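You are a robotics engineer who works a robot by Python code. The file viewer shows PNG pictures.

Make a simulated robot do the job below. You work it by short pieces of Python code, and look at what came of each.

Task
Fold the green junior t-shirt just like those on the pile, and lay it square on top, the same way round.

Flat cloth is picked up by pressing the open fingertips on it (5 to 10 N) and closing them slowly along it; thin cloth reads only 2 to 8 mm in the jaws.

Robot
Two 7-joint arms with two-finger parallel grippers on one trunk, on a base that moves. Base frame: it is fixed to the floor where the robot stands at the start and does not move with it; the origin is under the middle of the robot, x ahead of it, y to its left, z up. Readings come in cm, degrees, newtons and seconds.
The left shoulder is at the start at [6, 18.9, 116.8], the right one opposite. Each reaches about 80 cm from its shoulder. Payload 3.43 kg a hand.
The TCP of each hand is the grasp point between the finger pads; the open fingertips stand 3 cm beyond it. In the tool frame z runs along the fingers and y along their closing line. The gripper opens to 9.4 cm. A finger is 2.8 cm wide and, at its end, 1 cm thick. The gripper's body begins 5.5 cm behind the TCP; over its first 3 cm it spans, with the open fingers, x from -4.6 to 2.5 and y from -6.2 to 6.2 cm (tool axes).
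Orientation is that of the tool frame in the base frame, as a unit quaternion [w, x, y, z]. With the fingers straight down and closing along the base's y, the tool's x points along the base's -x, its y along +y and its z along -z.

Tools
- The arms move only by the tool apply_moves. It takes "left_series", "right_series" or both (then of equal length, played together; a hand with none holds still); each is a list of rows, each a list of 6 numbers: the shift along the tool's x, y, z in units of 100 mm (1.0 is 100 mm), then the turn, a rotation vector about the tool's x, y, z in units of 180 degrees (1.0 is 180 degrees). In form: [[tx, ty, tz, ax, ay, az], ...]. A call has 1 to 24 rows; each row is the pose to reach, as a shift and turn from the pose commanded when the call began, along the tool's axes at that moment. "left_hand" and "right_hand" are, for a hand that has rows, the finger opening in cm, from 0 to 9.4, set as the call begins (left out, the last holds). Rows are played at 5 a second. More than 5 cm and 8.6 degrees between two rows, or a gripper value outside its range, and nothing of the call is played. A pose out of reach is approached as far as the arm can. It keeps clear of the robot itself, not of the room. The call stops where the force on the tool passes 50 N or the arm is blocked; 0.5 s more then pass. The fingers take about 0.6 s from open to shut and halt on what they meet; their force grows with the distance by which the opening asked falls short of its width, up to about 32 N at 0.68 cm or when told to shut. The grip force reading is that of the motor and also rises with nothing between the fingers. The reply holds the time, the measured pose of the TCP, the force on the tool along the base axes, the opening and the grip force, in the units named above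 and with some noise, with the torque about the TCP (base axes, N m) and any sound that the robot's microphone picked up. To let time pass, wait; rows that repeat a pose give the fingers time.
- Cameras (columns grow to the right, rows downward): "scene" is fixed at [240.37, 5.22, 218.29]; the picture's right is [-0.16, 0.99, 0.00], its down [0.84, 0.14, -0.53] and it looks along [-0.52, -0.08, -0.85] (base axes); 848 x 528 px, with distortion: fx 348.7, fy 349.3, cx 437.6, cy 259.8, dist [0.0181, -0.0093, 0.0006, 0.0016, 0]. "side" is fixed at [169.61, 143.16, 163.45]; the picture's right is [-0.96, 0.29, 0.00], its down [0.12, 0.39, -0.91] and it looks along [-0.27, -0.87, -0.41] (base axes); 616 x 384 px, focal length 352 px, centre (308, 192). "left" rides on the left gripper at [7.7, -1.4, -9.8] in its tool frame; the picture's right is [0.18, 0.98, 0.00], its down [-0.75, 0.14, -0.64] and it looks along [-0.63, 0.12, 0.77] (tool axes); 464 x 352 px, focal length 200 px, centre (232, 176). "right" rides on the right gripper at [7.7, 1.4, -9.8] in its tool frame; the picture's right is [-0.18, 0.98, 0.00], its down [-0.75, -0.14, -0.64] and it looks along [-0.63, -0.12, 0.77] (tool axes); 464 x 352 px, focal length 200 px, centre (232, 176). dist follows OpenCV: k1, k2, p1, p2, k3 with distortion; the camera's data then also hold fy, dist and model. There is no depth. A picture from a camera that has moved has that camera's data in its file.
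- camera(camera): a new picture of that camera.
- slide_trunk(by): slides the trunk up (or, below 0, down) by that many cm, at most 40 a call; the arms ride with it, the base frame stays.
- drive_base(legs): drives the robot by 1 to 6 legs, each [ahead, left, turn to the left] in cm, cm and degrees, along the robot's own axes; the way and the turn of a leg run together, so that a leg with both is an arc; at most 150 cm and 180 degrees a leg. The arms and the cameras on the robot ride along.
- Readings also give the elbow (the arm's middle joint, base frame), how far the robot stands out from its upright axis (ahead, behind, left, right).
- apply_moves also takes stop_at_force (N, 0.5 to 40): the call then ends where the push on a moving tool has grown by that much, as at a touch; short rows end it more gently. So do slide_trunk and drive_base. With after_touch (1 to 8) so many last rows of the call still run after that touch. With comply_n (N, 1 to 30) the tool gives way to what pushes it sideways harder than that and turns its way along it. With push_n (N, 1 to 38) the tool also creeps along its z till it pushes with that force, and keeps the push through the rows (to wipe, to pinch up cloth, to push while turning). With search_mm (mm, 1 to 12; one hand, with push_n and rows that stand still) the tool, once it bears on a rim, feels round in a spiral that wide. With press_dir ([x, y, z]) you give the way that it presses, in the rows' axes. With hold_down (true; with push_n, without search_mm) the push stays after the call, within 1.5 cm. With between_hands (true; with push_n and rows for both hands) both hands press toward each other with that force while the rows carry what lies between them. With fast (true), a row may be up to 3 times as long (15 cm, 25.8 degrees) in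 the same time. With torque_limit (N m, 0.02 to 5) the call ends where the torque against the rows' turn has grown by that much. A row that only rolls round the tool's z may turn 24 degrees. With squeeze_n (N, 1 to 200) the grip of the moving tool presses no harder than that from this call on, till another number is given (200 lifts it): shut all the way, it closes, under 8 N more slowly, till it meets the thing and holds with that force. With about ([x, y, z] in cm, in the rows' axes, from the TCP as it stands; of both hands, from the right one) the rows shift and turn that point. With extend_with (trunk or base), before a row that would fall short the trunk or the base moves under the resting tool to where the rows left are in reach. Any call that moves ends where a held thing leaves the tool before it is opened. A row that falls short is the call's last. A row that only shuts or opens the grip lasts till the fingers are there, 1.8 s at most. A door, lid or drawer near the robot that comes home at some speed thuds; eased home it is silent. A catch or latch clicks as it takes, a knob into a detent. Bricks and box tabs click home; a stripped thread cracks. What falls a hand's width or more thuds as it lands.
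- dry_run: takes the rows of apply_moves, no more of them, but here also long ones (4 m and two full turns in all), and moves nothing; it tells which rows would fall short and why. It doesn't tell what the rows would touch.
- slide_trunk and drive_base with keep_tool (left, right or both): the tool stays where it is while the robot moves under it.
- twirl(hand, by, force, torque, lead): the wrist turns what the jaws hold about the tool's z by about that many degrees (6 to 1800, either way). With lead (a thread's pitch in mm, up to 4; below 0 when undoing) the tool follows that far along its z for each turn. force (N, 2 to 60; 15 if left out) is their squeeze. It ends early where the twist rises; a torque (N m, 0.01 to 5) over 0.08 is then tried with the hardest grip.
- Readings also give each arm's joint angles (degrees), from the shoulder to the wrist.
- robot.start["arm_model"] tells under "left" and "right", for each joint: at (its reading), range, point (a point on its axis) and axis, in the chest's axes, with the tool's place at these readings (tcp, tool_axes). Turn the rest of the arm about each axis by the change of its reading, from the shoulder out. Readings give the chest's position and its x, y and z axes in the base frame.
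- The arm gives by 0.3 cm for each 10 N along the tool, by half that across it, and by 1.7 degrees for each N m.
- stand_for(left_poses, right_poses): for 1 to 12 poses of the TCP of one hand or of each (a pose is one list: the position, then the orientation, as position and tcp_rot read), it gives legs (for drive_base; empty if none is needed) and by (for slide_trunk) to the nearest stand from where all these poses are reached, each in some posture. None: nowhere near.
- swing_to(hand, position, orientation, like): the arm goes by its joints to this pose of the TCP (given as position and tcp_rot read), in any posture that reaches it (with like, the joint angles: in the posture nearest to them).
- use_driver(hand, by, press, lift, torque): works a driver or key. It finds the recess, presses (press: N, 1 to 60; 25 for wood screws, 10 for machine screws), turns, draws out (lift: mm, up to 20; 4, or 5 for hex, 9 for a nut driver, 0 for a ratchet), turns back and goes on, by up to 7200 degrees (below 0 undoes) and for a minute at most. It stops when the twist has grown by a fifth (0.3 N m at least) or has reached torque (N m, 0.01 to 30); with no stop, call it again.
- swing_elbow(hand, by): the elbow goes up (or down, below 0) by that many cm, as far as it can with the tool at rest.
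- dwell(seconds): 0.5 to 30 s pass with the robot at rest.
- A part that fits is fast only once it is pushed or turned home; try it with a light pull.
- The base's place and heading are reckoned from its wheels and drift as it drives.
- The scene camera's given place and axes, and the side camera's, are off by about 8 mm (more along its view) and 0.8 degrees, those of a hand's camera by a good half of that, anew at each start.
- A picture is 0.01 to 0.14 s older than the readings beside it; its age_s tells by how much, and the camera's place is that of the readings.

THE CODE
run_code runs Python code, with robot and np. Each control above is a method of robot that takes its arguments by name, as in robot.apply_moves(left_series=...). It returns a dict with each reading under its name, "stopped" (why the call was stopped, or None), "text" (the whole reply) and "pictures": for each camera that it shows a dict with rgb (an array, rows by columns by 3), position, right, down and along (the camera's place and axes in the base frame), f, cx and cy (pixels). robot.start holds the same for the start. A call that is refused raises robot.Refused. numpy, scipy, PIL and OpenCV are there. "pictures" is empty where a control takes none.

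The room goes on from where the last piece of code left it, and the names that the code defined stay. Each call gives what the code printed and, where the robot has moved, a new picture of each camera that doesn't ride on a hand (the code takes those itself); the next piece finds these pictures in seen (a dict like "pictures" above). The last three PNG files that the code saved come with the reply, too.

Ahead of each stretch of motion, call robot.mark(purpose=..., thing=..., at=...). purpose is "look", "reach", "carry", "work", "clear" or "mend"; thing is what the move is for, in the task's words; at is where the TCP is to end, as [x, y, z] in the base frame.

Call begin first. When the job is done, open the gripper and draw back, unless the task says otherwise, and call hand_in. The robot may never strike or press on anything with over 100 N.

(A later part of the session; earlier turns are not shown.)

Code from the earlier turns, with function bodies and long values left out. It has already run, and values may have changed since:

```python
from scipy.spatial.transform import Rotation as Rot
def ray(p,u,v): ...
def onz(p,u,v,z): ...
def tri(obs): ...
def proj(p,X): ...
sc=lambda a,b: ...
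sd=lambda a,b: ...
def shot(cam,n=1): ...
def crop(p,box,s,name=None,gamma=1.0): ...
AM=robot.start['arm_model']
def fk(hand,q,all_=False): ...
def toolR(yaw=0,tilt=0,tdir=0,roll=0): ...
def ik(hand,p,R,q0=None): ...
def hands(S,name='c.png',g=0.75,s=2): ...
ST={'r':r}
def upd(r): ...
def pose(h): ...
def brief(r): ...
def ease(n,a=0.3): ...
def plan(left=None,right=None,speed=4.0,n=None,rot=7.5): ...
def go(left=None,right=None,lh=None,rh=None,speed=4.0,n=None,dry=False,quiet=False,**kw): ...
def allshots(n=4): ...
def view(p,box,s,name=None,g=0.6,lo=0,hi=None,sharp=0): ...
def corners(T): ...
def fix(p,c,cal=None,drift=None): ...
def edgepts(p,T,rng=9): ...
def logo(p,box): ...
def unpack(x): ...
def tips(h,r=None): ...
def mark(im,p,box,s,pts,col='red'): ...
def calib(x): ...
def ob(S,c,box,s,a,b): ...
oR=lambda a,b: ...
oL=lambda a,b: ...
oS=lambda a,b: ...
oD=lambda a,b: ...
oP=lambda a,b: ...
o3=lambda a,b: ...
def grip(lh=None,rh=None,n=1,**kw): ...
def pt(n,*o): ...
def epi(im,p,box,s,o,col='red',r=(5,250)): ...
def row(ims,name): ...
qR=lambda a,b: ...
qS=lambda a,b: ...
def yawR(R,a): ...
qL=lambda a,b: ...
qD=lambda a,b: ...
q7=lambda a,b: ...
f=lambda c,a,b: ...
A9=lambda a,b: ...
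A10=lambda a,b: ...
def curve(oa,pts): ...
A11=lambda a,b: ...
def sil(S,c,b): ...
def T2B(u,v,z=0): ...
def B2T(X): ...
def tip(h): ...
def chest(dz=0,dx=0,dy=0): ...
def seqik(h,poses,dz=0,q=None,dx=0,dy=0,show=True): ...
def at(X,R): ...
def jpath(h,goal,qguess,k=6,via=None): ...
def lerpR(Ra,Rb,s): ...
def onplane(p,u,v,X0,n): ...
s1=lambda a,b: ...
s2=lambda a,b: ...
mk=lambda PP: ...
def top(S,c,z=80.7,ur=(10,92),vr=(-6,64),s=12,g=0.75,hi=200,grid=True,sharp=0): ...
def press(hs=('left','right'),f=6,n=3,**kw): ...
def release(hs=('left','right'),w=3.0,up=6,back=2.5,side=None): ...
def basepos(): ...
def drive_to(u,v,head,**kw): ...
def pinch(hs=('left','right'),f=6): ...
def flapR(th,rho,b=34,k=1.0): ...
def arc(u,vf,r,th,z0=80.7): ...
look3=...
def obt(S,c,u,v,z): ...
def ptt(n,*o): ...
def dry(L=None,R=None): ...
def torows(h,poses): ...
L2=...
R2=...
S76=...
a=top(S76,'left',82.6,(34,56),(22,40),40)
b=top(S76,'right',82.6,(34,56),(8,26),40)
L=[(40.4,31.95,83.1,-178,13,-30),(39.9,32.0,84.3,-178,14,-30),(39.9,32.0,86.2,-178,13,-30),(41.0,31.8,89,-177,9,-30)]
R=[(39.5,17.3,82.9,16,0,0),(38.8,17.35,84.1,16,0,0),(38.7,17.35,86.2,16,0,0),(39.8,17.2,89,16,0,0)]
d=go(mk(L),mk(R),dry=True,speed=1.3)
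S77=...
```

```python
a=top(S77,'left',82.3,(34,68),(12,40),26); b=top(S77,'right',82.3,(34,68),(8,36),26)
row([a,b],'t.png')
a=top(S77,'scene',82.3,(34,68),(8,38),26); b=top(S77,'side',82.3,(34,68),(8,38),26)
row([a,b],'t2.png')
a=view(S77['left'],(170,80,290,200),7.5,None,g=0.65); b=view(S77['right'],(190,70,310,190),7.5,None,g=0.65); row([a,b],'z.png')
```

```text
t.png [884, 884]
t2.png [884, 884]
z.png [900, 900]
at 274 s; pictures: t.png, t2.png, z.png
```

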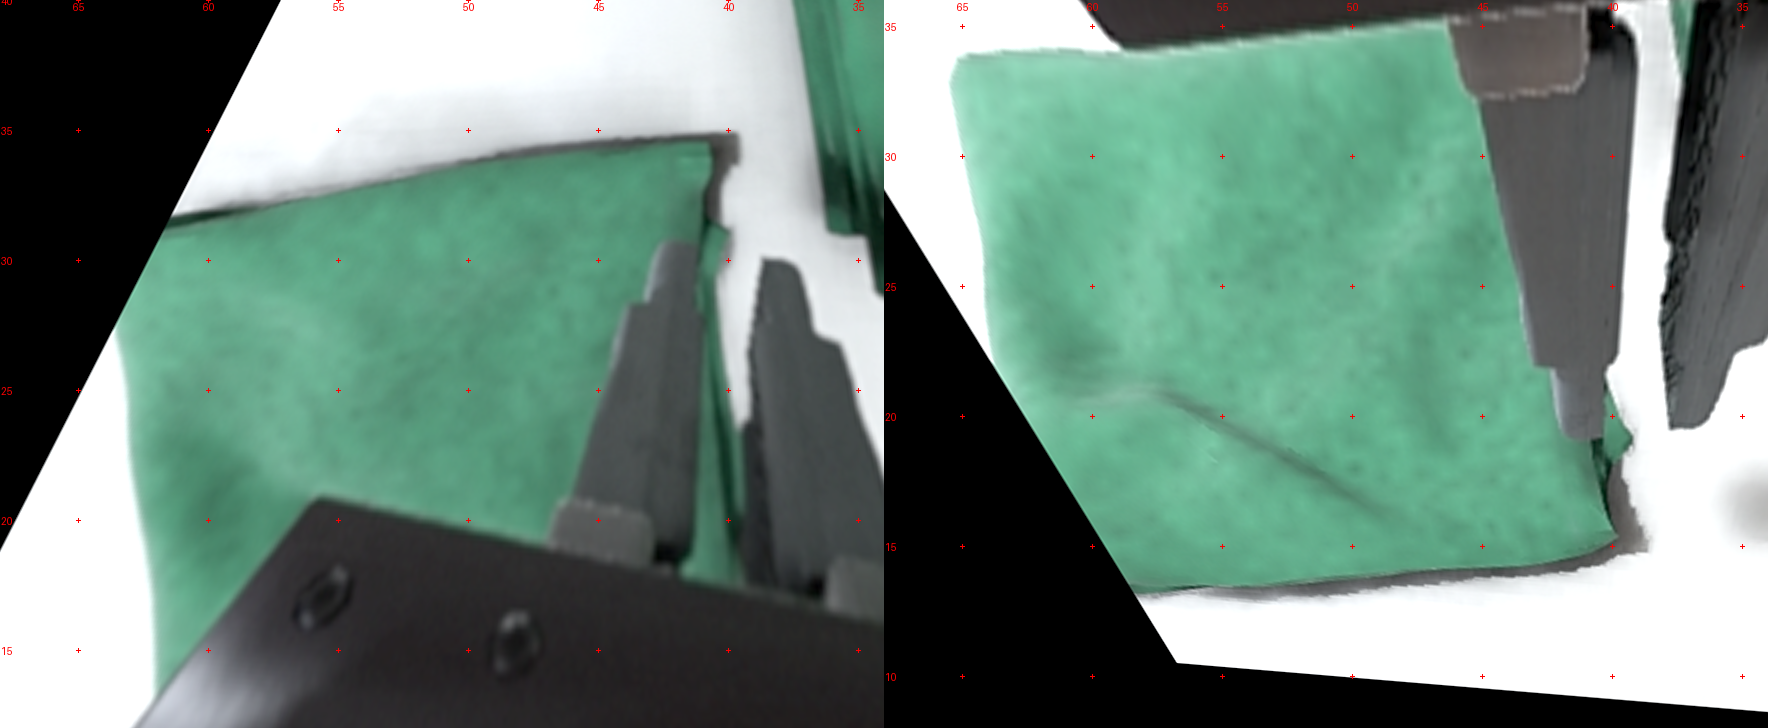

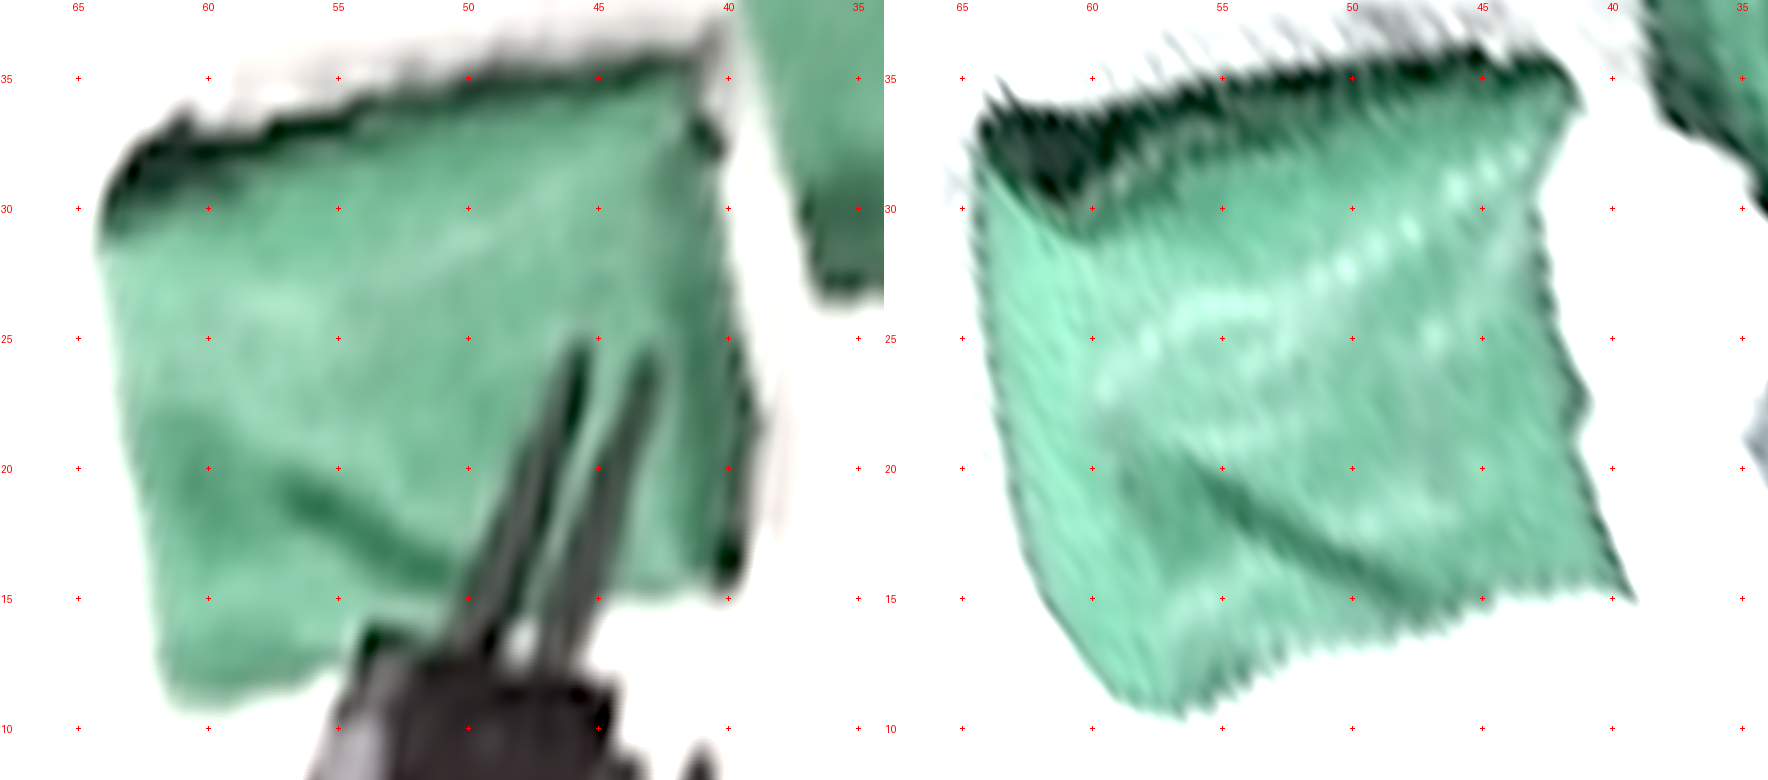

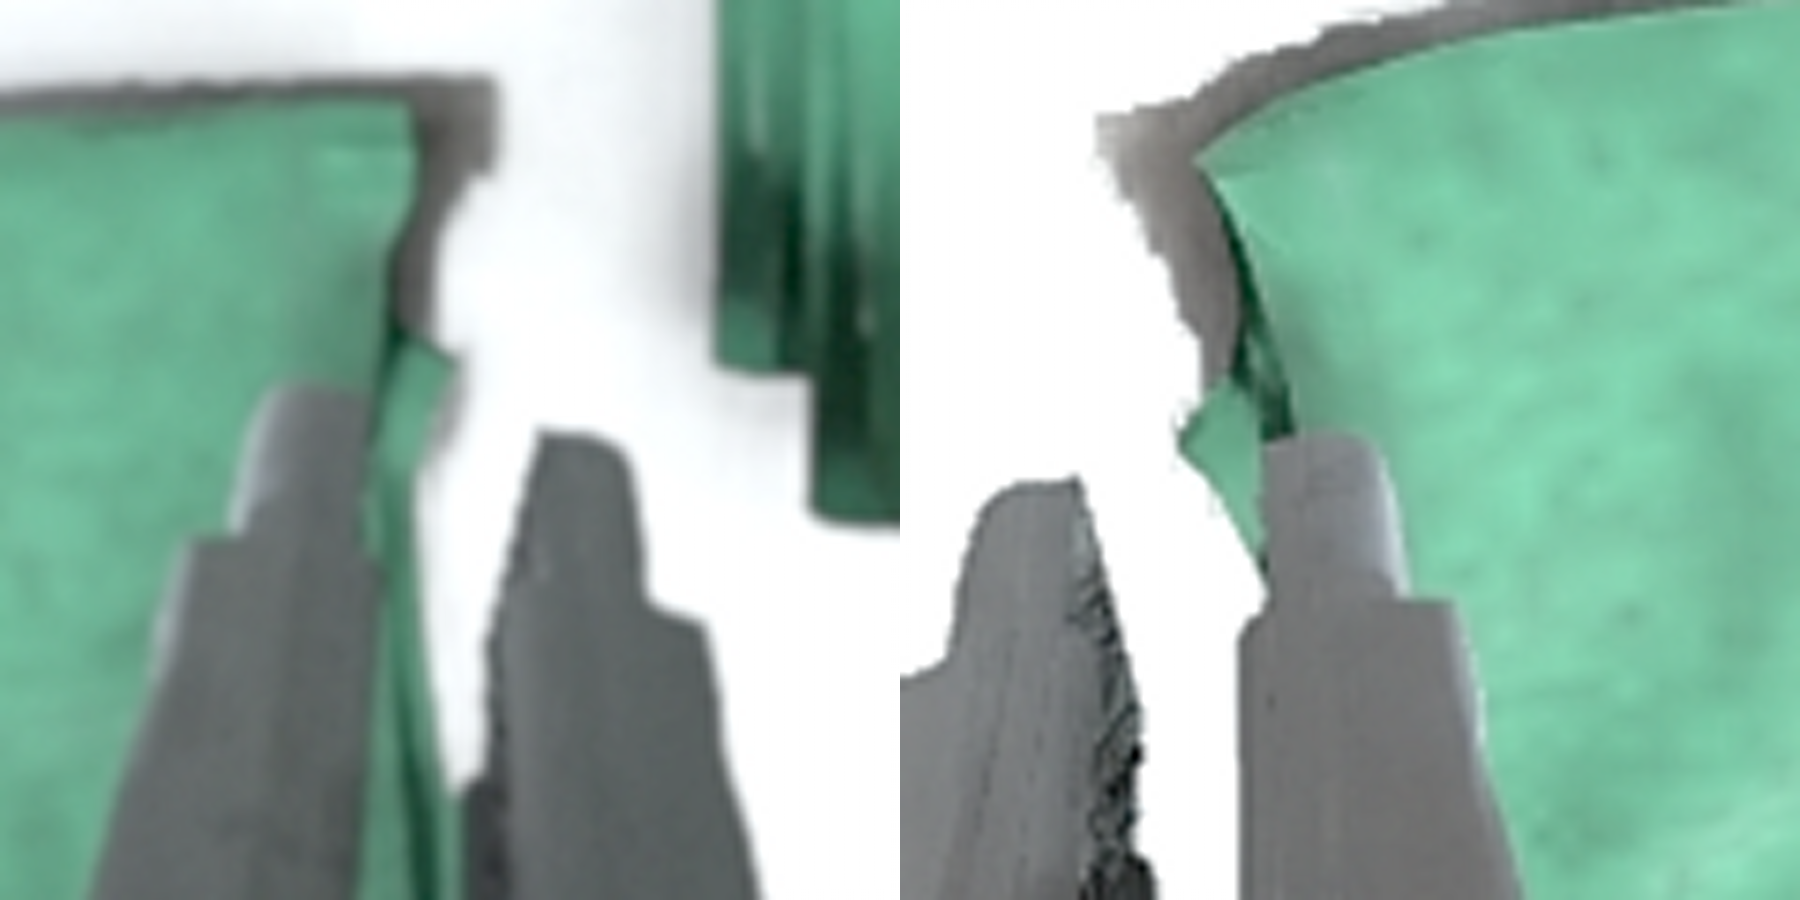

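```python
print(AM['left']['range'], AM['right']['range'])
print(basepos(), ST['r'].keys())
for n,X in dict(nR=(75.6,7.5),nL=(71.5,17.1),sR=(79.5,4.8),sL=(71.8,22.3),fR=(98.4,13.2),fL=(91.1,30.0),logo=(85.4,17.4)).items(): print(n,B2T(X).round(1))
print(np.round(AM['left']['point'],1), np.round(AM['left']['tcp'],1))
```

```text
[[-129.0, 129.0], [-18.0, 155.0], [-26.0, 95.0], [2.0, 147.0], [-164.0, 164.0], [-115.0, 55.0], [-172.0, 172.0]] [[-129.0, 129.0], [-18.0, 155.0], [-26.0, 95.0], [2.0, 147.0], [-164.0, 164.0], [-115.0, 55.0], [-172.0, 172.0]]
(array([ 53.10861491, -19.11783457]), 21.4) dict_keys(['stopped', 'text', 'time_s', 'left_position', 'left_tcp_rot', 'left_ft_force', 'left_wrist_torque', 'left_width', 'left_finger_force', 'left_joint angles', 'left_elbow', 'right_position', 'right_tcp_rot', 'right_ft_force', 'right_wrist_torque', 'right_width', 'right_finger_force', 'right_joint angles', 'right_elbow', "left joints allow a turn about the tool's z of", "right joints allow a turn about the tool's z of", 'trunk travel left (down, up)', 'robot x, y, heading', 'stands out', 'chest position', 'chest axes', 'pictures'])
nR [20.3 32. ]
nL [30.4 29.6]
sR [16.9 35.3]
sL [35.5 30.8]
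fR [21.9 55.4]
fL [39.7 51.2]
logo [28.3 43.3]
[[ 5.9 18.8 -9.9]
 [ 5.9 18.8  0.1]
 [ 7.9 20.4 15.7]
 [10.9 22.9 31.5]
 [17.7 28.6 28.7]
 [28.6 37.7 17.1]
 [28.7 37.7 10.1]] [28.7 37.8 -3.4]
at 274 s; pictures: none, as the robot has not moved
```

```python
print(ST['r']['trunk travel left (down, up)'], ST['r']['chest position'], np.round(ST['r']['chest axes'],3), ST['r']['robot x, y, heading'], ST['r']['left_elbow'], ST['r']['right_elbow'])
def chest_at(u,v,head,dz=0):
    c=T2B(u,v,121.4+dz); return np.array(c), Rot.from_euler('z',head,degrees=True).as_matrix()
def hv(h): a=np.radians(h); return np.array([np.cos(a),np.sin(a),0.])
NP=np.array([73.55,12.3,0]); FP=np.array([94.75,21.6,0]); AXH=23.4
PC0=np.array([75.65,13.55,0])   # middle of the pile's shoulder corners
def pilept(s,l,z):
    X=np.array([73.6,12.55,0])+s*hv(AXH)+l*hv(AXH+90); X[2]=z; return X
for X in [(75.6,7.5),(71.5,17.1),(79.5,4.8),(71.8,22.3),(98.4,13.2),(91.1,30.0),(85.4,17.4)]:
    d=np.r_[X,0]-pilept(0,0,0); print(X,round(d@hv(AXH),1),round(d@hv(AXH+90),1))
def pairposes(C,head,tilt,half=7.1,roll=0):
    """C: middle between the fingertips; head: heading the print faces"""
    n=hv(head+90)
    return (at(C+half*n,toolR(head-90,tilt,head)), at(C-half*n,toolR(head+90,tilt,head)))
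def transfer(t_td=35,t_end=20,ztop=108):
    C0=np.array(T2B(41.9,24.15,81.2)); K=[]
    K.append((C0,-74,0))
    K.append((C0+hv(106)*1+[0,0,5],-74,0))
    K.append((C0+hv(106)*3+[0,0,15],-72,0))
    K.append((np.array(T2B(44,27,105)),-58,0))
    K.append((np.array(T2B(41,35,ztop)),-28,t_td*0.3))
    K.append((np.array(T2B(36,45,ztop)),3,t_td*0.7))
    K.append((pilept(23,0,ztop-1),AXH,t_td))
    K.append((pilept(21,0,104),AXH,t_td))
    K.append((pilept(14,0,100),AXH,t_td*0.7+t_end*0.3))
    K.append((pilept(7.5,0,94),AXH,t_td*0.3+t_end*0.7))
    K.append((pilept(4.3,0,88.5),AXH,t_end))
    K.append((pilept(-1,0,88.5),AXH,t_end))
    return K
def densify(K,m=5):
    out=[]
    for a,b in zip(K[:-1],K[1:]):
        for s in np.arange(m)/m: out.append(tuple(x*(1-s)+y*s for x,y in zip(a,b)))
    return out+[K[-1]]
def simbase(u,v,head,dz,K,m=5,show=True):
    c,A=chest_at(u,v,head,dz); res={}
    for i,h in enumerate(('left','right')):
        q=np.array(ST['r'][h+'_joint angles'],float); Q=[];E=[]
        for k in densify(K,m):
            p,R=pairposes(*k)[i]; q,e=ik(h,A.T@(p-c),A.T@R,q); Q.append(q);E.append(e)
        res[h]=(np.array(Q),np.array(E))
    if show:
        for j in range(0,len(Q),m): print(j//m,'L',res['left'][0][j].round().astype(int),'%.1f'%res['left'][1][j],' R',res['right'][0][j].round().astype(int),'%.1f'%res['right'][1][j])
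        print('max step',[np.abs(np.diff(res[h][0],axis=0)).max().round() for h in res])
    return res
for b in [(36,-17.5,10,0),(36,-17.5,20,0)]:
    for tt in [(35,10),(60,60)]:
        print(b,tt); simbase(*b,transfer(*tt))
```

```text
[-78.8, 20.2] [19.89, 30.85, 121.53] [[ 0.929  0.37  -0.002]
 [-0.37   0.929  0.001]
 [ 0.002 -0.001  1.   ]] [19.55, 30.85, 21.4] [47.31, 38.6, 127.4] [49.68, 21.6, 138.69]
(75.6, 7.5) -0.2 -5.4
(71.5, 17.1) -0.1 5.0
(79.5, 4.8) 2.3 -9.5
(71.8, 22.3) 2.2 9.7
(98.4, 13.2) 23.0 -9.3
(91.1, 30.0) 23.0 9.1
(85.4, 17.4) 12.8 -0.2
(36, -17.5, 10, 0) (35, 10)
0 L [ -16   66   11   81    0   23 -158] 0.0  R [-40  40  52  70   0  18  34] 0.0
1 L [ -15   58   10   87    0   25 -160] 0.0  R [-41  32  51  75   0  22  36] 0.0
2 L [ -12   43    8   95    0   34 -160] 0.0  R [-44  19  46  81   0  34  36] 0.0
3 L [ -10   40    1   90    0   49 -148] 0.0  R [-37  12  39  81   0  48  15] 0.0
4 L [  -6   42   -2   84    8   48 -126] 0.0  R [-29  19  33  72 -12  52 -16] 0.0
5 L [-12  45  -1  81  -4  31 -82] 0.0  R [-16  29  30  63 -16  37 -56] 0.0
6 L [-22  58  -2  63 -33  37 -32] 0.0  R [  -4   47   23   46   10   30 -106] 0.0
7 L [-23  55   2  68 -40  32 -23] 0.0  R [  -4   43   29   51   14   23 -110] 0.0
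8 L [-26  50   6  79 -38  28 -19] 0.0  R [  -3   34   36   62   13   21 -112] 0.0
9 L [-28  52   8  84 -27  26 -25] 0.0  R [  -2   34   40   68    9   21 -109] 0.0
10 L [-28  58   9  82 -16  25 -34] 0.0  R [  -2   41   40   66    5   23 -105] 0.0
11 L [-33  52  14  90 -22  19 -23] 0.0  R [  -1   32   47   76    8   15 -110] 0.0
max step [np.float64(13.0), np.float64(12.0)]
(36, -17.5, 10, 0) (60, 60)
0 L [ -16   66   11   81    0   23 -158] 0.0  R [-40  40  52  70   0  18  34] 0.0
1 L [ -15   58   10   87    0   25 -160] 0.0  R [-41  32  51  75   0  22  36] 0.0
2 L [ -12   43    8   95    0   34 -160] 0.0  R [-44  19  46  81   0  34  36] 0.0
3 L [ -10   40    1   90    0   49 -148] 0.0  R [-37  12  39  81   0  48  15] 0.0
4 L [  -5   37    1   91   16   37 -135] 0.0  R [-32  17  35  74 -23  50  -6] 0.0
5 L [ -13   44   -9  105   64   -4 -150] 0.0  R [-19  15  49  68 -61  20 -10] 0.0
6 L [ -26   59   -8   88   72  -36 -136] 0.0  R [ -3  25  73  24 -80  -9 -15] 0.0
7 L [ -28   59   -5   91   67  -38 -127] 0.0  R [ -2  24  86  14 -76 -10 -20] 0.0
8 L [ -34   57    1  100   61  -47 -112] 0.0  R [  0  10  95  33 -34 -20 -65] 0.0
9 L [ -42   62    6  103   60  -55 -100] 0.0  R [  2  12  95  49 -23 -37 -80] 0.0
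10 L [-46  69   8  99  61 -58 -93] 0.0  R [  4  23  95  48 -21 -47 -84] 0.0
11 L [-54  68  10 103  66 -61 -88] 0.0  R [  8  18  95  63 -22 -56 -88] 0.0
max step [np.float64(44.0), np.float64(15.0)]
(36, -17.5, 20, 0) (35, 10)
0 L [ -26   72    7   72    0   30 -159] 0.0  R [-32  35  57  75   0  13  36] 0.0
1 L [ -24   63    7   78    0   32 -160] 0.0  R [-33  26  56  80   0  18  37] 0.0
2 L [ -22   49    4   87    0   39 -160] 0.0  R [-36  13  50  87   0  31  38] 0.0
3 L [ -20   47   -2   80    0   55 -148] 0.0  R [-29   5  42  88   0  44  17] 0.0
4 L [ -17   54  -13   77    7   53 -125] 0.0  R [-19  11  37  80 -13  49 -15] 0.0
5 L [-22  57 -13  74  -4  37 -82] 0.0  R [ -6  21  34  71 -18  32 -54] 0.0
6 L [-31  74 -16  50 -27  45 -41] 0.0  R [   7   37   30   55   14   25 -111] 0.0
7 L [-32  70 -13  61 -33  38 -32] 0.0  R [   7   33   36   59   19   19 -117] 0.0
8 L [-35  63  -9  75 -32  33 -27] 0.0  R [   8   26   42   69   19   17 -119] 0.0
9 L [-37  63  -6  81 -23  30 -31] 0.0  R [   9   28   44   74   13   17 -114] 0.0
10 L [-37  69  -5  78 -13  31 -39] 0.0  R [   9   35   44   73    7   18 -109] 0.0
11 L [-42  62  -1  89 -18  24 -29] 0.0  R [  11   26   52   82   12   11 -117] 0.0
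max step [np.float64(11.0), np.float64(14.0)]
(36, -17.5, 20, 0) (60, 60)
0 L [ -26   72    7   72    0   30 -159] 0.0  R [-32  35  57  75   0  13  36] 0.0
1 L [ -24   63    7   78    0   32 -160] 0.0  R [-33  26  56  80   0  18  37] 0.0
2 L [ -22   49    4   87    0   39 -160] 0.0  R [-36  13  50  87   0  31  38] 0.0
3 L [ -20   47   -2   80    0   55 -148] 0.0  R [-29   5  42  88   0  44  17] 0.0
4 L [ -15   44   -2   81   15   42 -132] 0.0  R [-23   9  39  82 -24  47  -3] 0.0
5 L [-23  30  30  70 -26   9 -60] 0.0  R [ -9   5  56  72 -68  18  -3] 0.0
6 L [-36  43  58  13 -71  35   0] 0.0  R [  9  14  89  18 -86 -10 -10] 0.0
7 L [-37  42  66  10 -76  35   6] 0.0  R [  9  13  95  18 -65 -12 -32] 0.0
8 L [-43  33  85   7 -84  39  19] 0.0  R [ 12   3  95  46 -30 -26 -70] 0.0
9 L [-49  34  95   5 -90  43  34] 0.0  R [ 15   7  95  59 -24 -43 -82] 0.0
10 L [-53  44  94   2 -94  46  42] 0.0  R [ 17  20  95  57 -23 -53 -87] 0.0
11 L [-60  36  95  17 -95  51  52] 0.0  R [ 23  17  95  70 -26 -62 -91] 0.0
max step [np.float64(43.0), np.float64(14.0)]
at 274 s; pictures: none, as the robot has not moved
```

```python
L=[(50,30.8,89.5,-171,3,-30),(58.5,29.5,88,-165,0,0),(60.5,29.3,85.2,-164,0,0)]
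R=[(48.5,16.3,89.5,16,0,0),(57,15.2,88,16,0,0),(59.0,15.0,85.2,16,0,0)]
Ld=[(60.5,29.3,81.0,-164,0,0)]; Rd=[(59.0,15.0,81.0,16,0,0)]
d=dry(mk(L+Ld),mk(R+Rd))
if 'every row' in d['text']:
    robot.mark(purpose='reach',thing='fold of the green t-shirt',at=[float(x) for x in T2B(60.5,29.3,88.2)])
    r=go(mk(L),mk(R),speed=3.5,lh=0.9,rh=0.9)
    S78=allshots(3); hands(S78,'h.png',0.65)
    a=top(S78,'left',83.5,(48,72),(16,38),34); b=top(S78,'right',83.5,(48,72),(6,28),34); row([a,b],'t.png')
```

```text
every row is in reach
t 276.1 stopped: None
  left [65.88, 46.59, 88.09] F [-0.4, -0.1, 0.4] w 0.93 g 0.0 q [-26.6, 64.4, 7.8, 76.4, 0.5, 31.1, -159.4]
  right [52.1, 42.64, 88.27] F [-0.1, -0.1, 0.3] w 0.93 g 0.0 q [-32.1, 26.0, 57.8, 81.0, 0.5, 15.3, 37.1]
  chest [19.88, 31.0, 121.54] ["left joints allow a turn about the tool's z of: [10.0, -330.0]", "right joints allow a turn about the tool's z of: [130.0, -210.0]"]
t.png [816, 816]
at 276 s; pictures: scene, side, h.png, t.png
```

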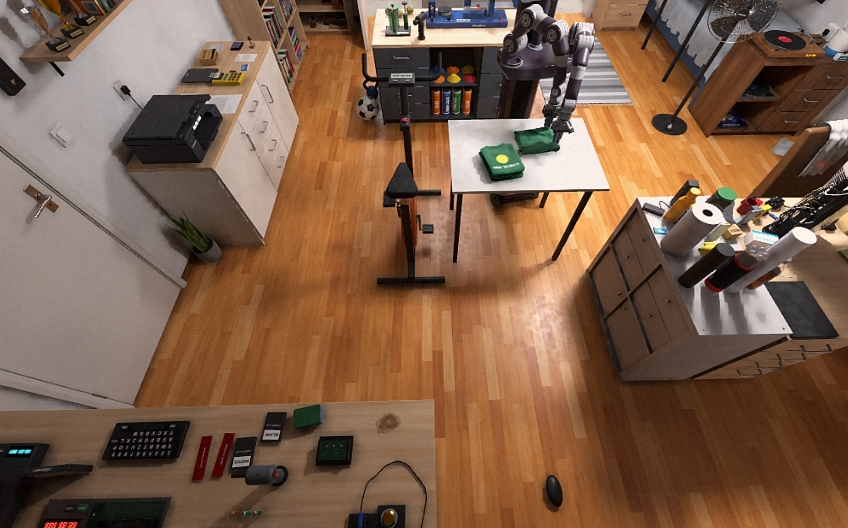

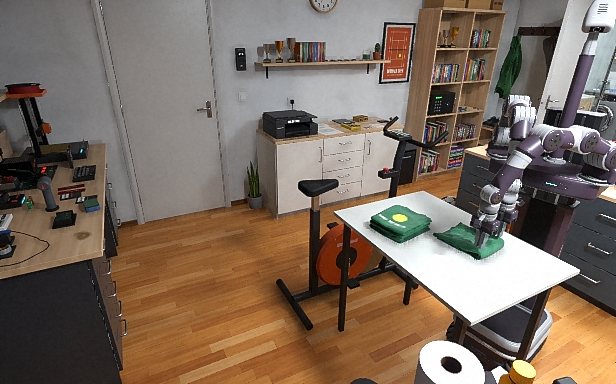

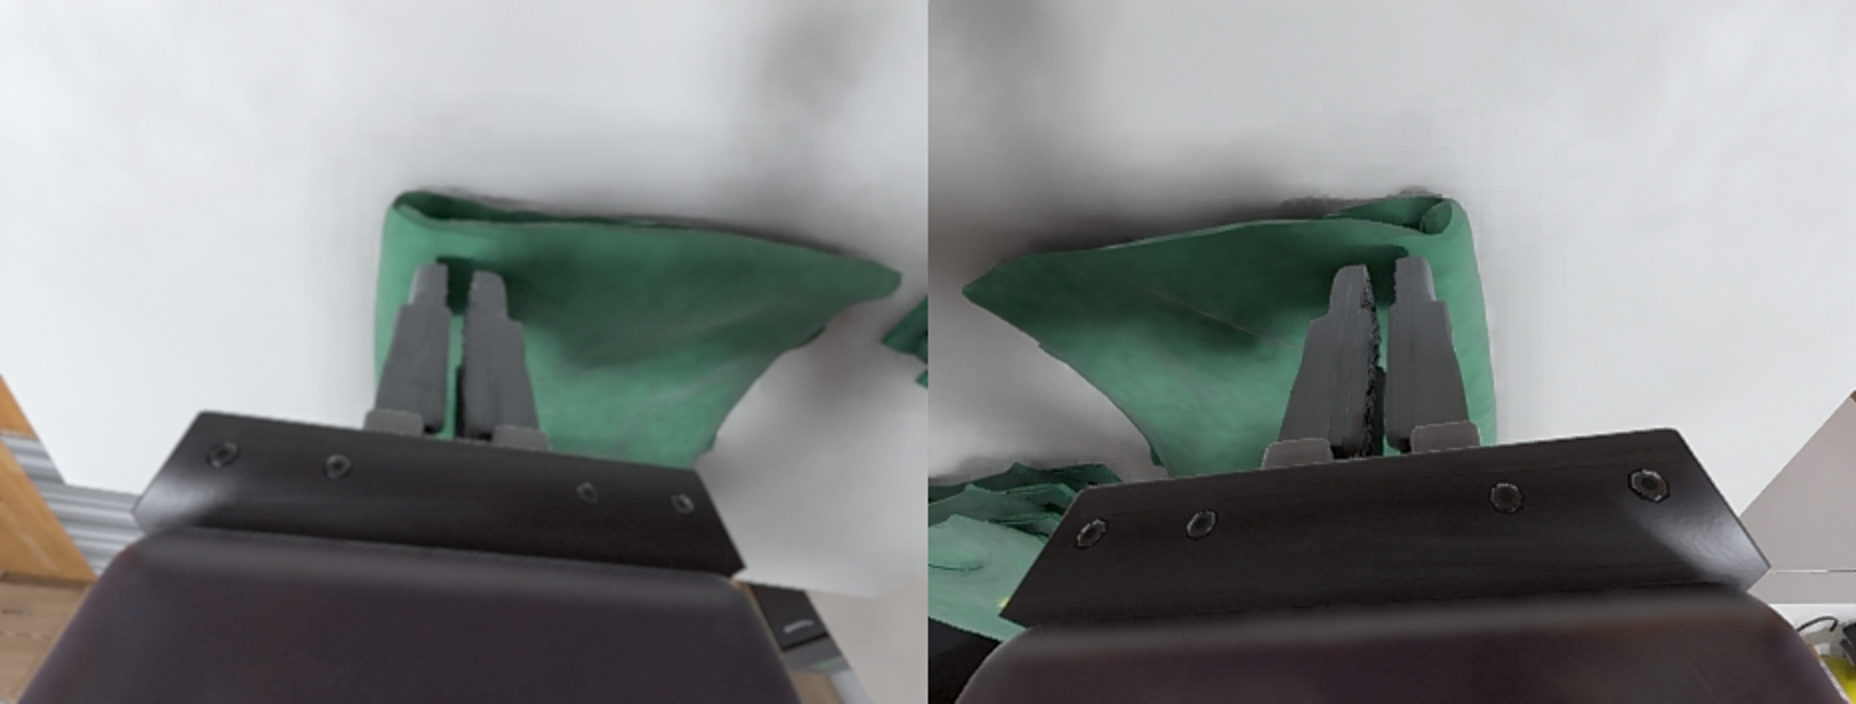

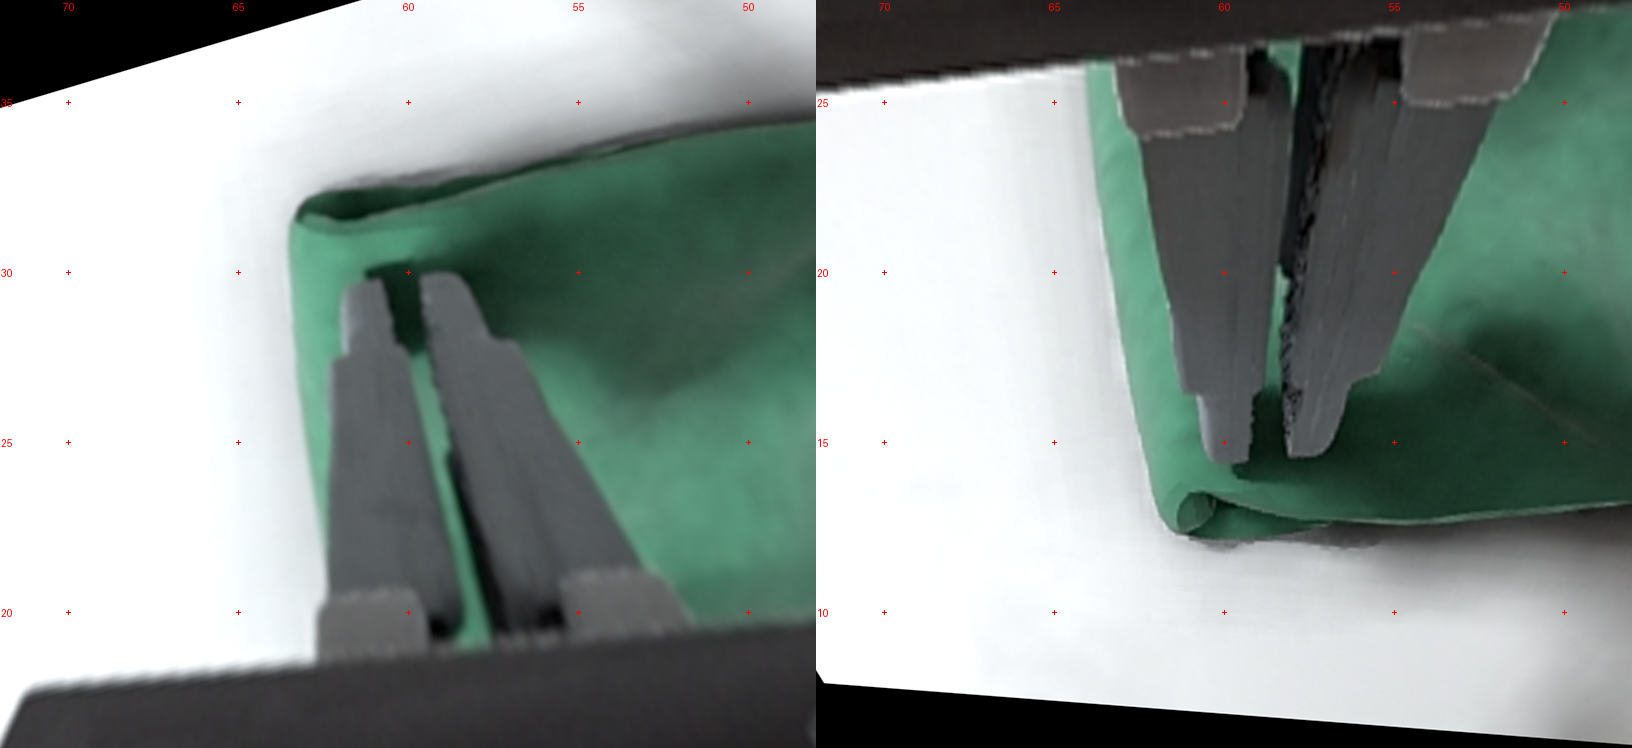

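```python
robot.mark(purpose='work',thing='press the fold of the green t-shirt flat',at=[float(x) for x in T2B(61.0,29.2,84.2)])
r=go(mk([(60.9,29.2,84.2,-164,0,0),(61.1,29.2,81.7,-164,0,0)]),mk([(59.6,14.9,84.2,16,0,0),(59.8,14.9,81.7,16,0,0)]),speed=1.5,stop_at_force=7)
r=press(f=6,n=4)
S79=allshots(3)
Lu=[(61.1,29.2,84,-164,0,0),(61.1,29.2,89,-164,0,0)]; Ru=[(59.8,14.9,84,16,0,0),(59.8,14.9,89,16,0,0)]
robot.mark(purpose='clear',thing='fold of the green t-shirt',at=[float(x) for x in T2B(61.1,29.2,92)])
r=go(mk(Lu),mk(Ru),speed=3)
S80=allshots(4); hands(S79,'h0.png',0.65); look3(S80,(25,75),(2,44))
```

```text
t 278.1 stopped: None
  left [65.69, 47.18, 84.76] F [-0.4, -0.3, 1.9] w 0.93 g 0.0 q [-26.1, 69.2, 8.4, 73.0, -0.5, 29.2, -159.0]
  right [51.83, 43.49, 84.74] F [-0.1, 0.0, 1.5] w 0.93 g 0.0 q [-33.2, 33.4, 58.2, 75.8, 0.8, 12.3, 38.0]
  chest [19.86, 31.01, 121.55] ["left joints allow a turn about the tool's z of: [10.0, -330.0]", "right joints allow a turn about the tool's z of: [130.0, -210.0]"]
t 279.1 stopped: None
  left [65.67, 47.18, 84.53] F [-0.3, 0.0, 3.4] w 0.93 g 0.0 q [-26.1, 69.5, 8.4, 72.7, -0.5, 29.1, -159.0]
  right [51.87, 43.5, 84.4] F [-0.3, -0.1, 2.1] w 0.93 g 0.3 q [-33.1, 34.1, 58.2, 75.2, 0.8, 12.2, 37.8]
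  chest [19.84, 30.99, 121.54] ["left joints allow a turn about the tool's z of: [10.0, -330.0]", "right joints allow a turn about the tool's z of: [130.0, -100.0]"]
  tips [('left', array([61.1, 29.2]), np.float64(81.53)), ('right', array([59.9, 14.9]), np.float64(81.4))]
t 280.2 stopped: None
  left [65.78, 47.26, 91.92] F [-0.5, -0.3, 0.7] w 0.93 g 0.2 q [-25.9, 58.6, 7.8, 79.3, -0.1, 34.3, -159.5]
  right [51.76, 43.36, 91.98] F [-0.1, 0.1, 0.3] w 0.93 g 0.0 q [-33.4, 20.2, 55.6, 85.1, -0.4, 19.1, 39.7]
  chest [19.86, 30.99, 121.53] ["left joints allow a turn about the tool's z of: [10.0, -330.0]", "right joints allow a turn about the tool's z of: [130.0, -210.0]"]
b.png [1045, 780]
t2.png [650, 650]
at 280 s; pictures: scene, side, h.png, b.png, t2.png
```

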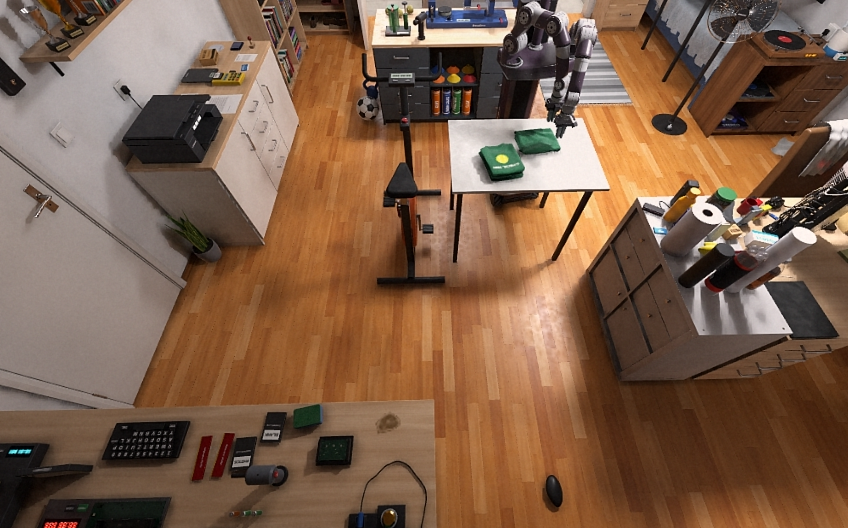

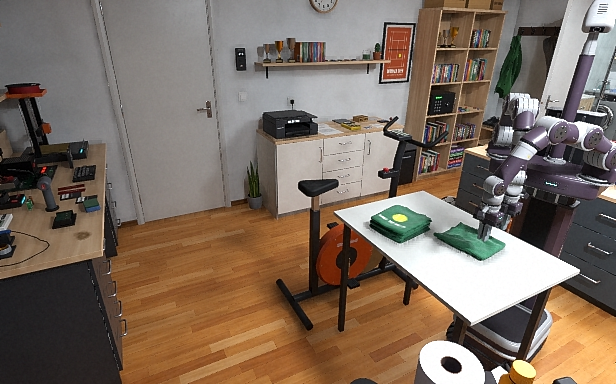

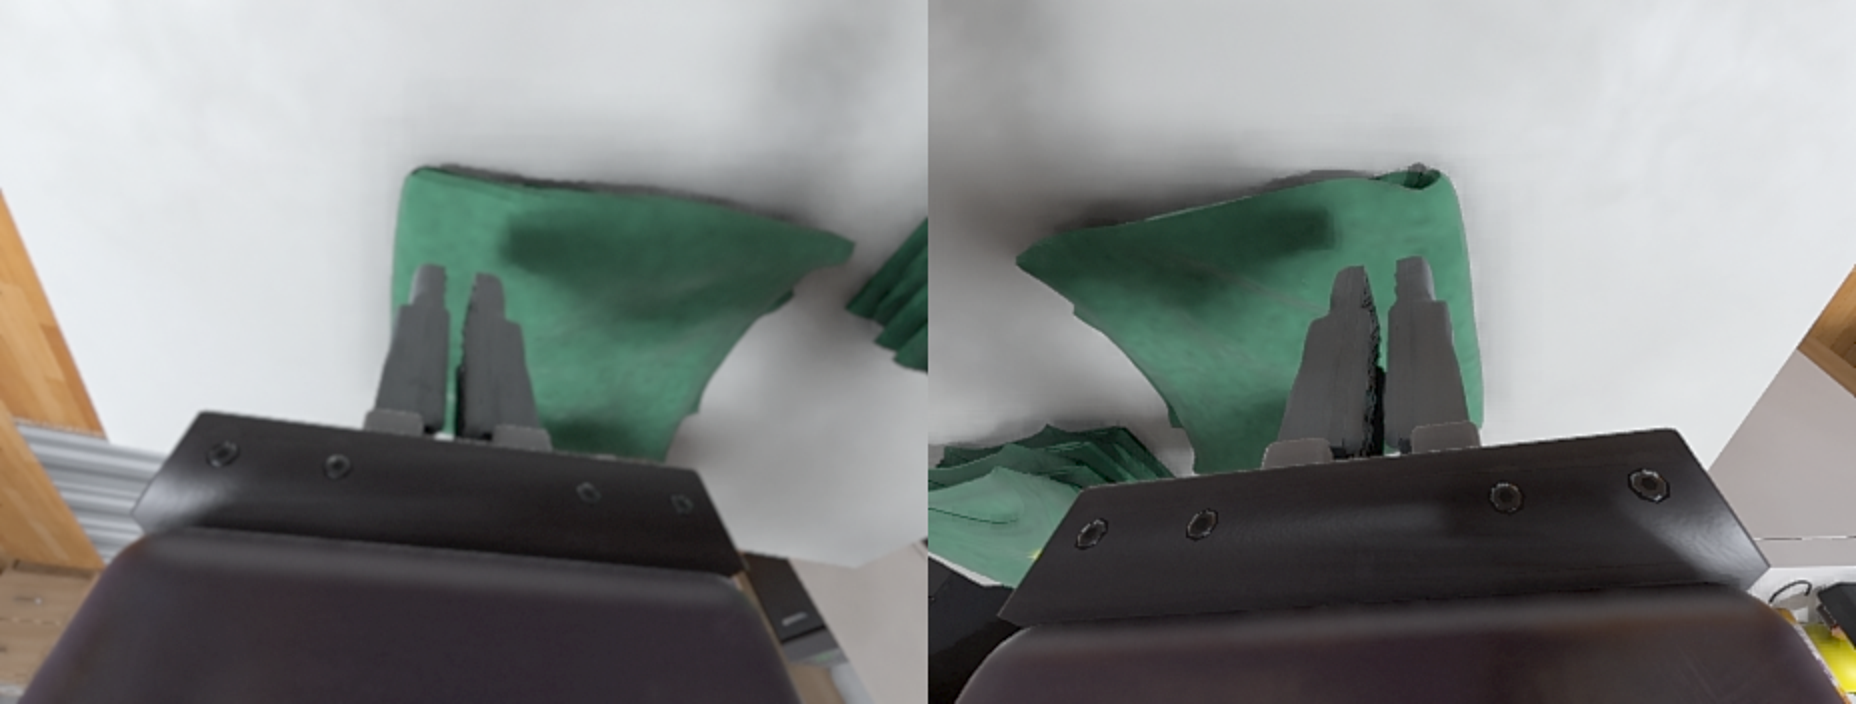

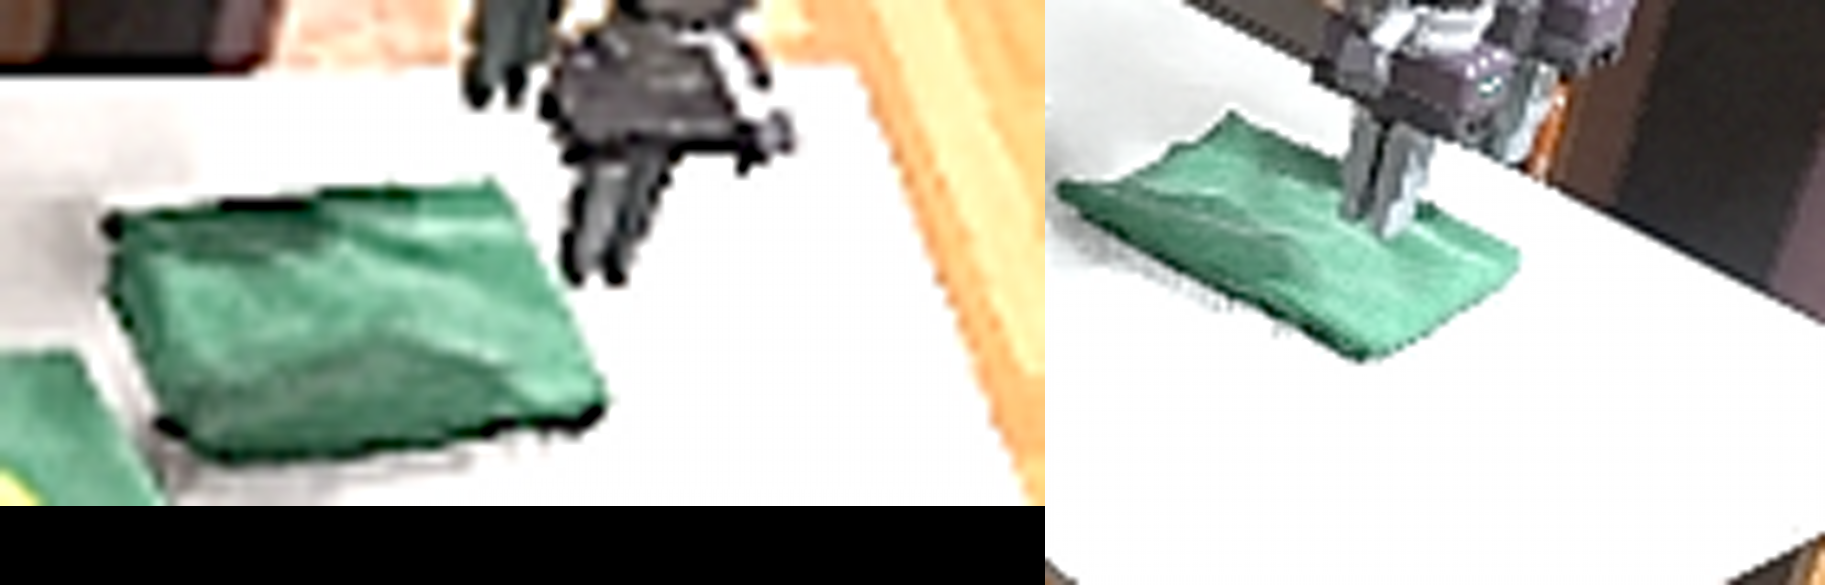

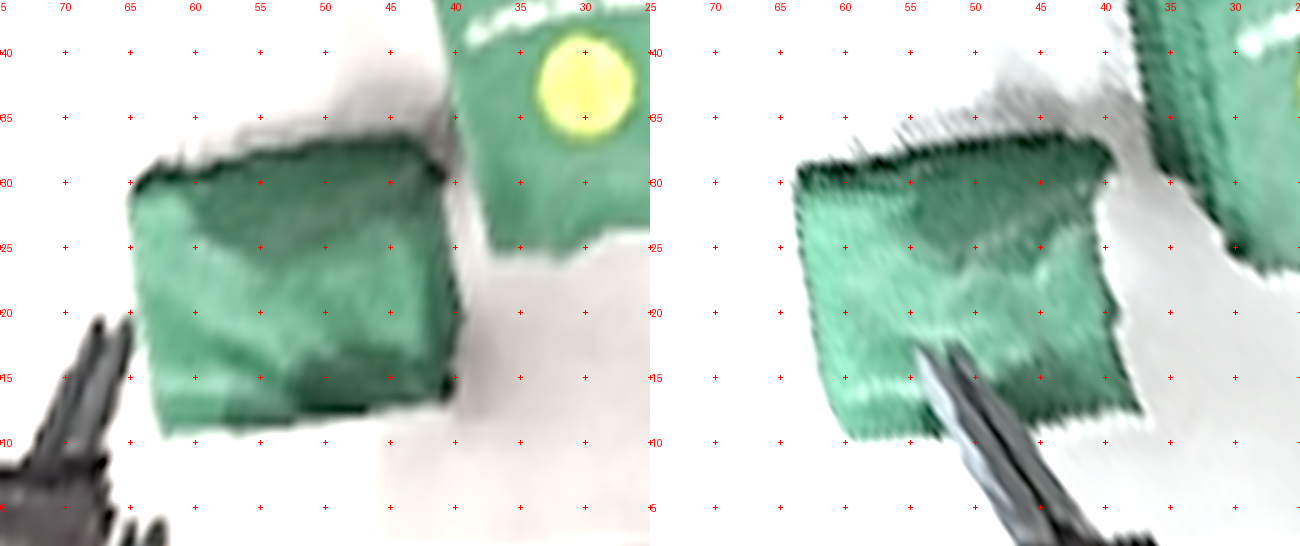

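```python
res=simbase(37.5,-17.5,15.5,0,transfer(35,15))
robot.mark(purpose='reach',thing='collar end of the folded green t-shirt',at=[float(x) for x in T2B(41,31.3,92)])
r=drive_to(37.5,-17.5,15.5)
print(B2T(tip('left')),B2T(tip('right')))
S81=allshots(4); hands(S81,'h.png',0.65)
a=top(S81,'left',82.0,(28,60),(14,42),28); b=top(S81,'right',82.0,(28,60),(8,36),28); row([a,b],'t.png')
```

```text
0 L [ -23   69   10   74    0   28 -157] 0.0  R [-34  36  56  74   0  14  34] 0.0
1 L [ -22   60   10   80    0   30 -158] 0.0  R [-35  27  55  80   0  18  35] 0.0
2 L [ -19   46    7   89    0   38 -158] 0.0  R [-38  14  49  87   0  31  35] 0.0
3 L [ -17   43    1   83    0   53 -146] 0.0  R [-31   7  41  87   0  45  14] 0.0
4 L [ -14   45   -2   76    7   51 -123] 0.0  R [-22  13  36  78 -13  49 -17] 0.0
5 L [-20  49  -1  73  -5  35 -80] 0.0  R [ -9  24  32  69 -16  33 -57] 0.0
6 L [-28  65  -5  51 -30  43 -36] 0.0  R [   3   40   27   52   14   27 -112] 0.0
7 L [-30  62  -1  59 -36  37 -28] 0.0  R [   4   37   33   56   19   21 -118] 0.0
8 L [-33  54   6  71 -37  32 -20] 0.0  R [   5   28   42   66   22   17 -123] 0.0
9 L [-36  54   9  77 -32  27 -19] 0.0  R [   6   27   47   72   21   14 -123] 0.0
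10 L [-36  60  10  76 -25  25 -24] 0.0  R [   7   34   47   72   16   13 -120] 0.0
11 L [-41  52  16  84 -34  21 -10] 0.0  R [   9   21   62   75   27    9 -133] 0.0
max step [np.float64(12.0), np.float64(13.0)]
t 282.0 stopped: None
  left [71.62, 27.26, 91.86] F [0.0, 0.0, 0.1] w 0.93 g 0.0 q [-26.0, 58.8, 7.8, 79.2, -0.2, 34.4, -159.5]
  right [57.24, 24.9, 91.97] F [0.0, -0.2, 0.6] w 0.93 g 0.1 q [-33.4, 20.2, 55.6, 85.1, -0.4, 19.1, 39.7]
  chest [24.23, 15.89, 121.53] []
  base (array([ 37.53157   , -17.32728381]), 15.9)
[40.437904   31.49416649] [40.62859573 16.93411227]
t.png [896, 896]
at 282 s; pictures: scene, side, h.png, t.png
```

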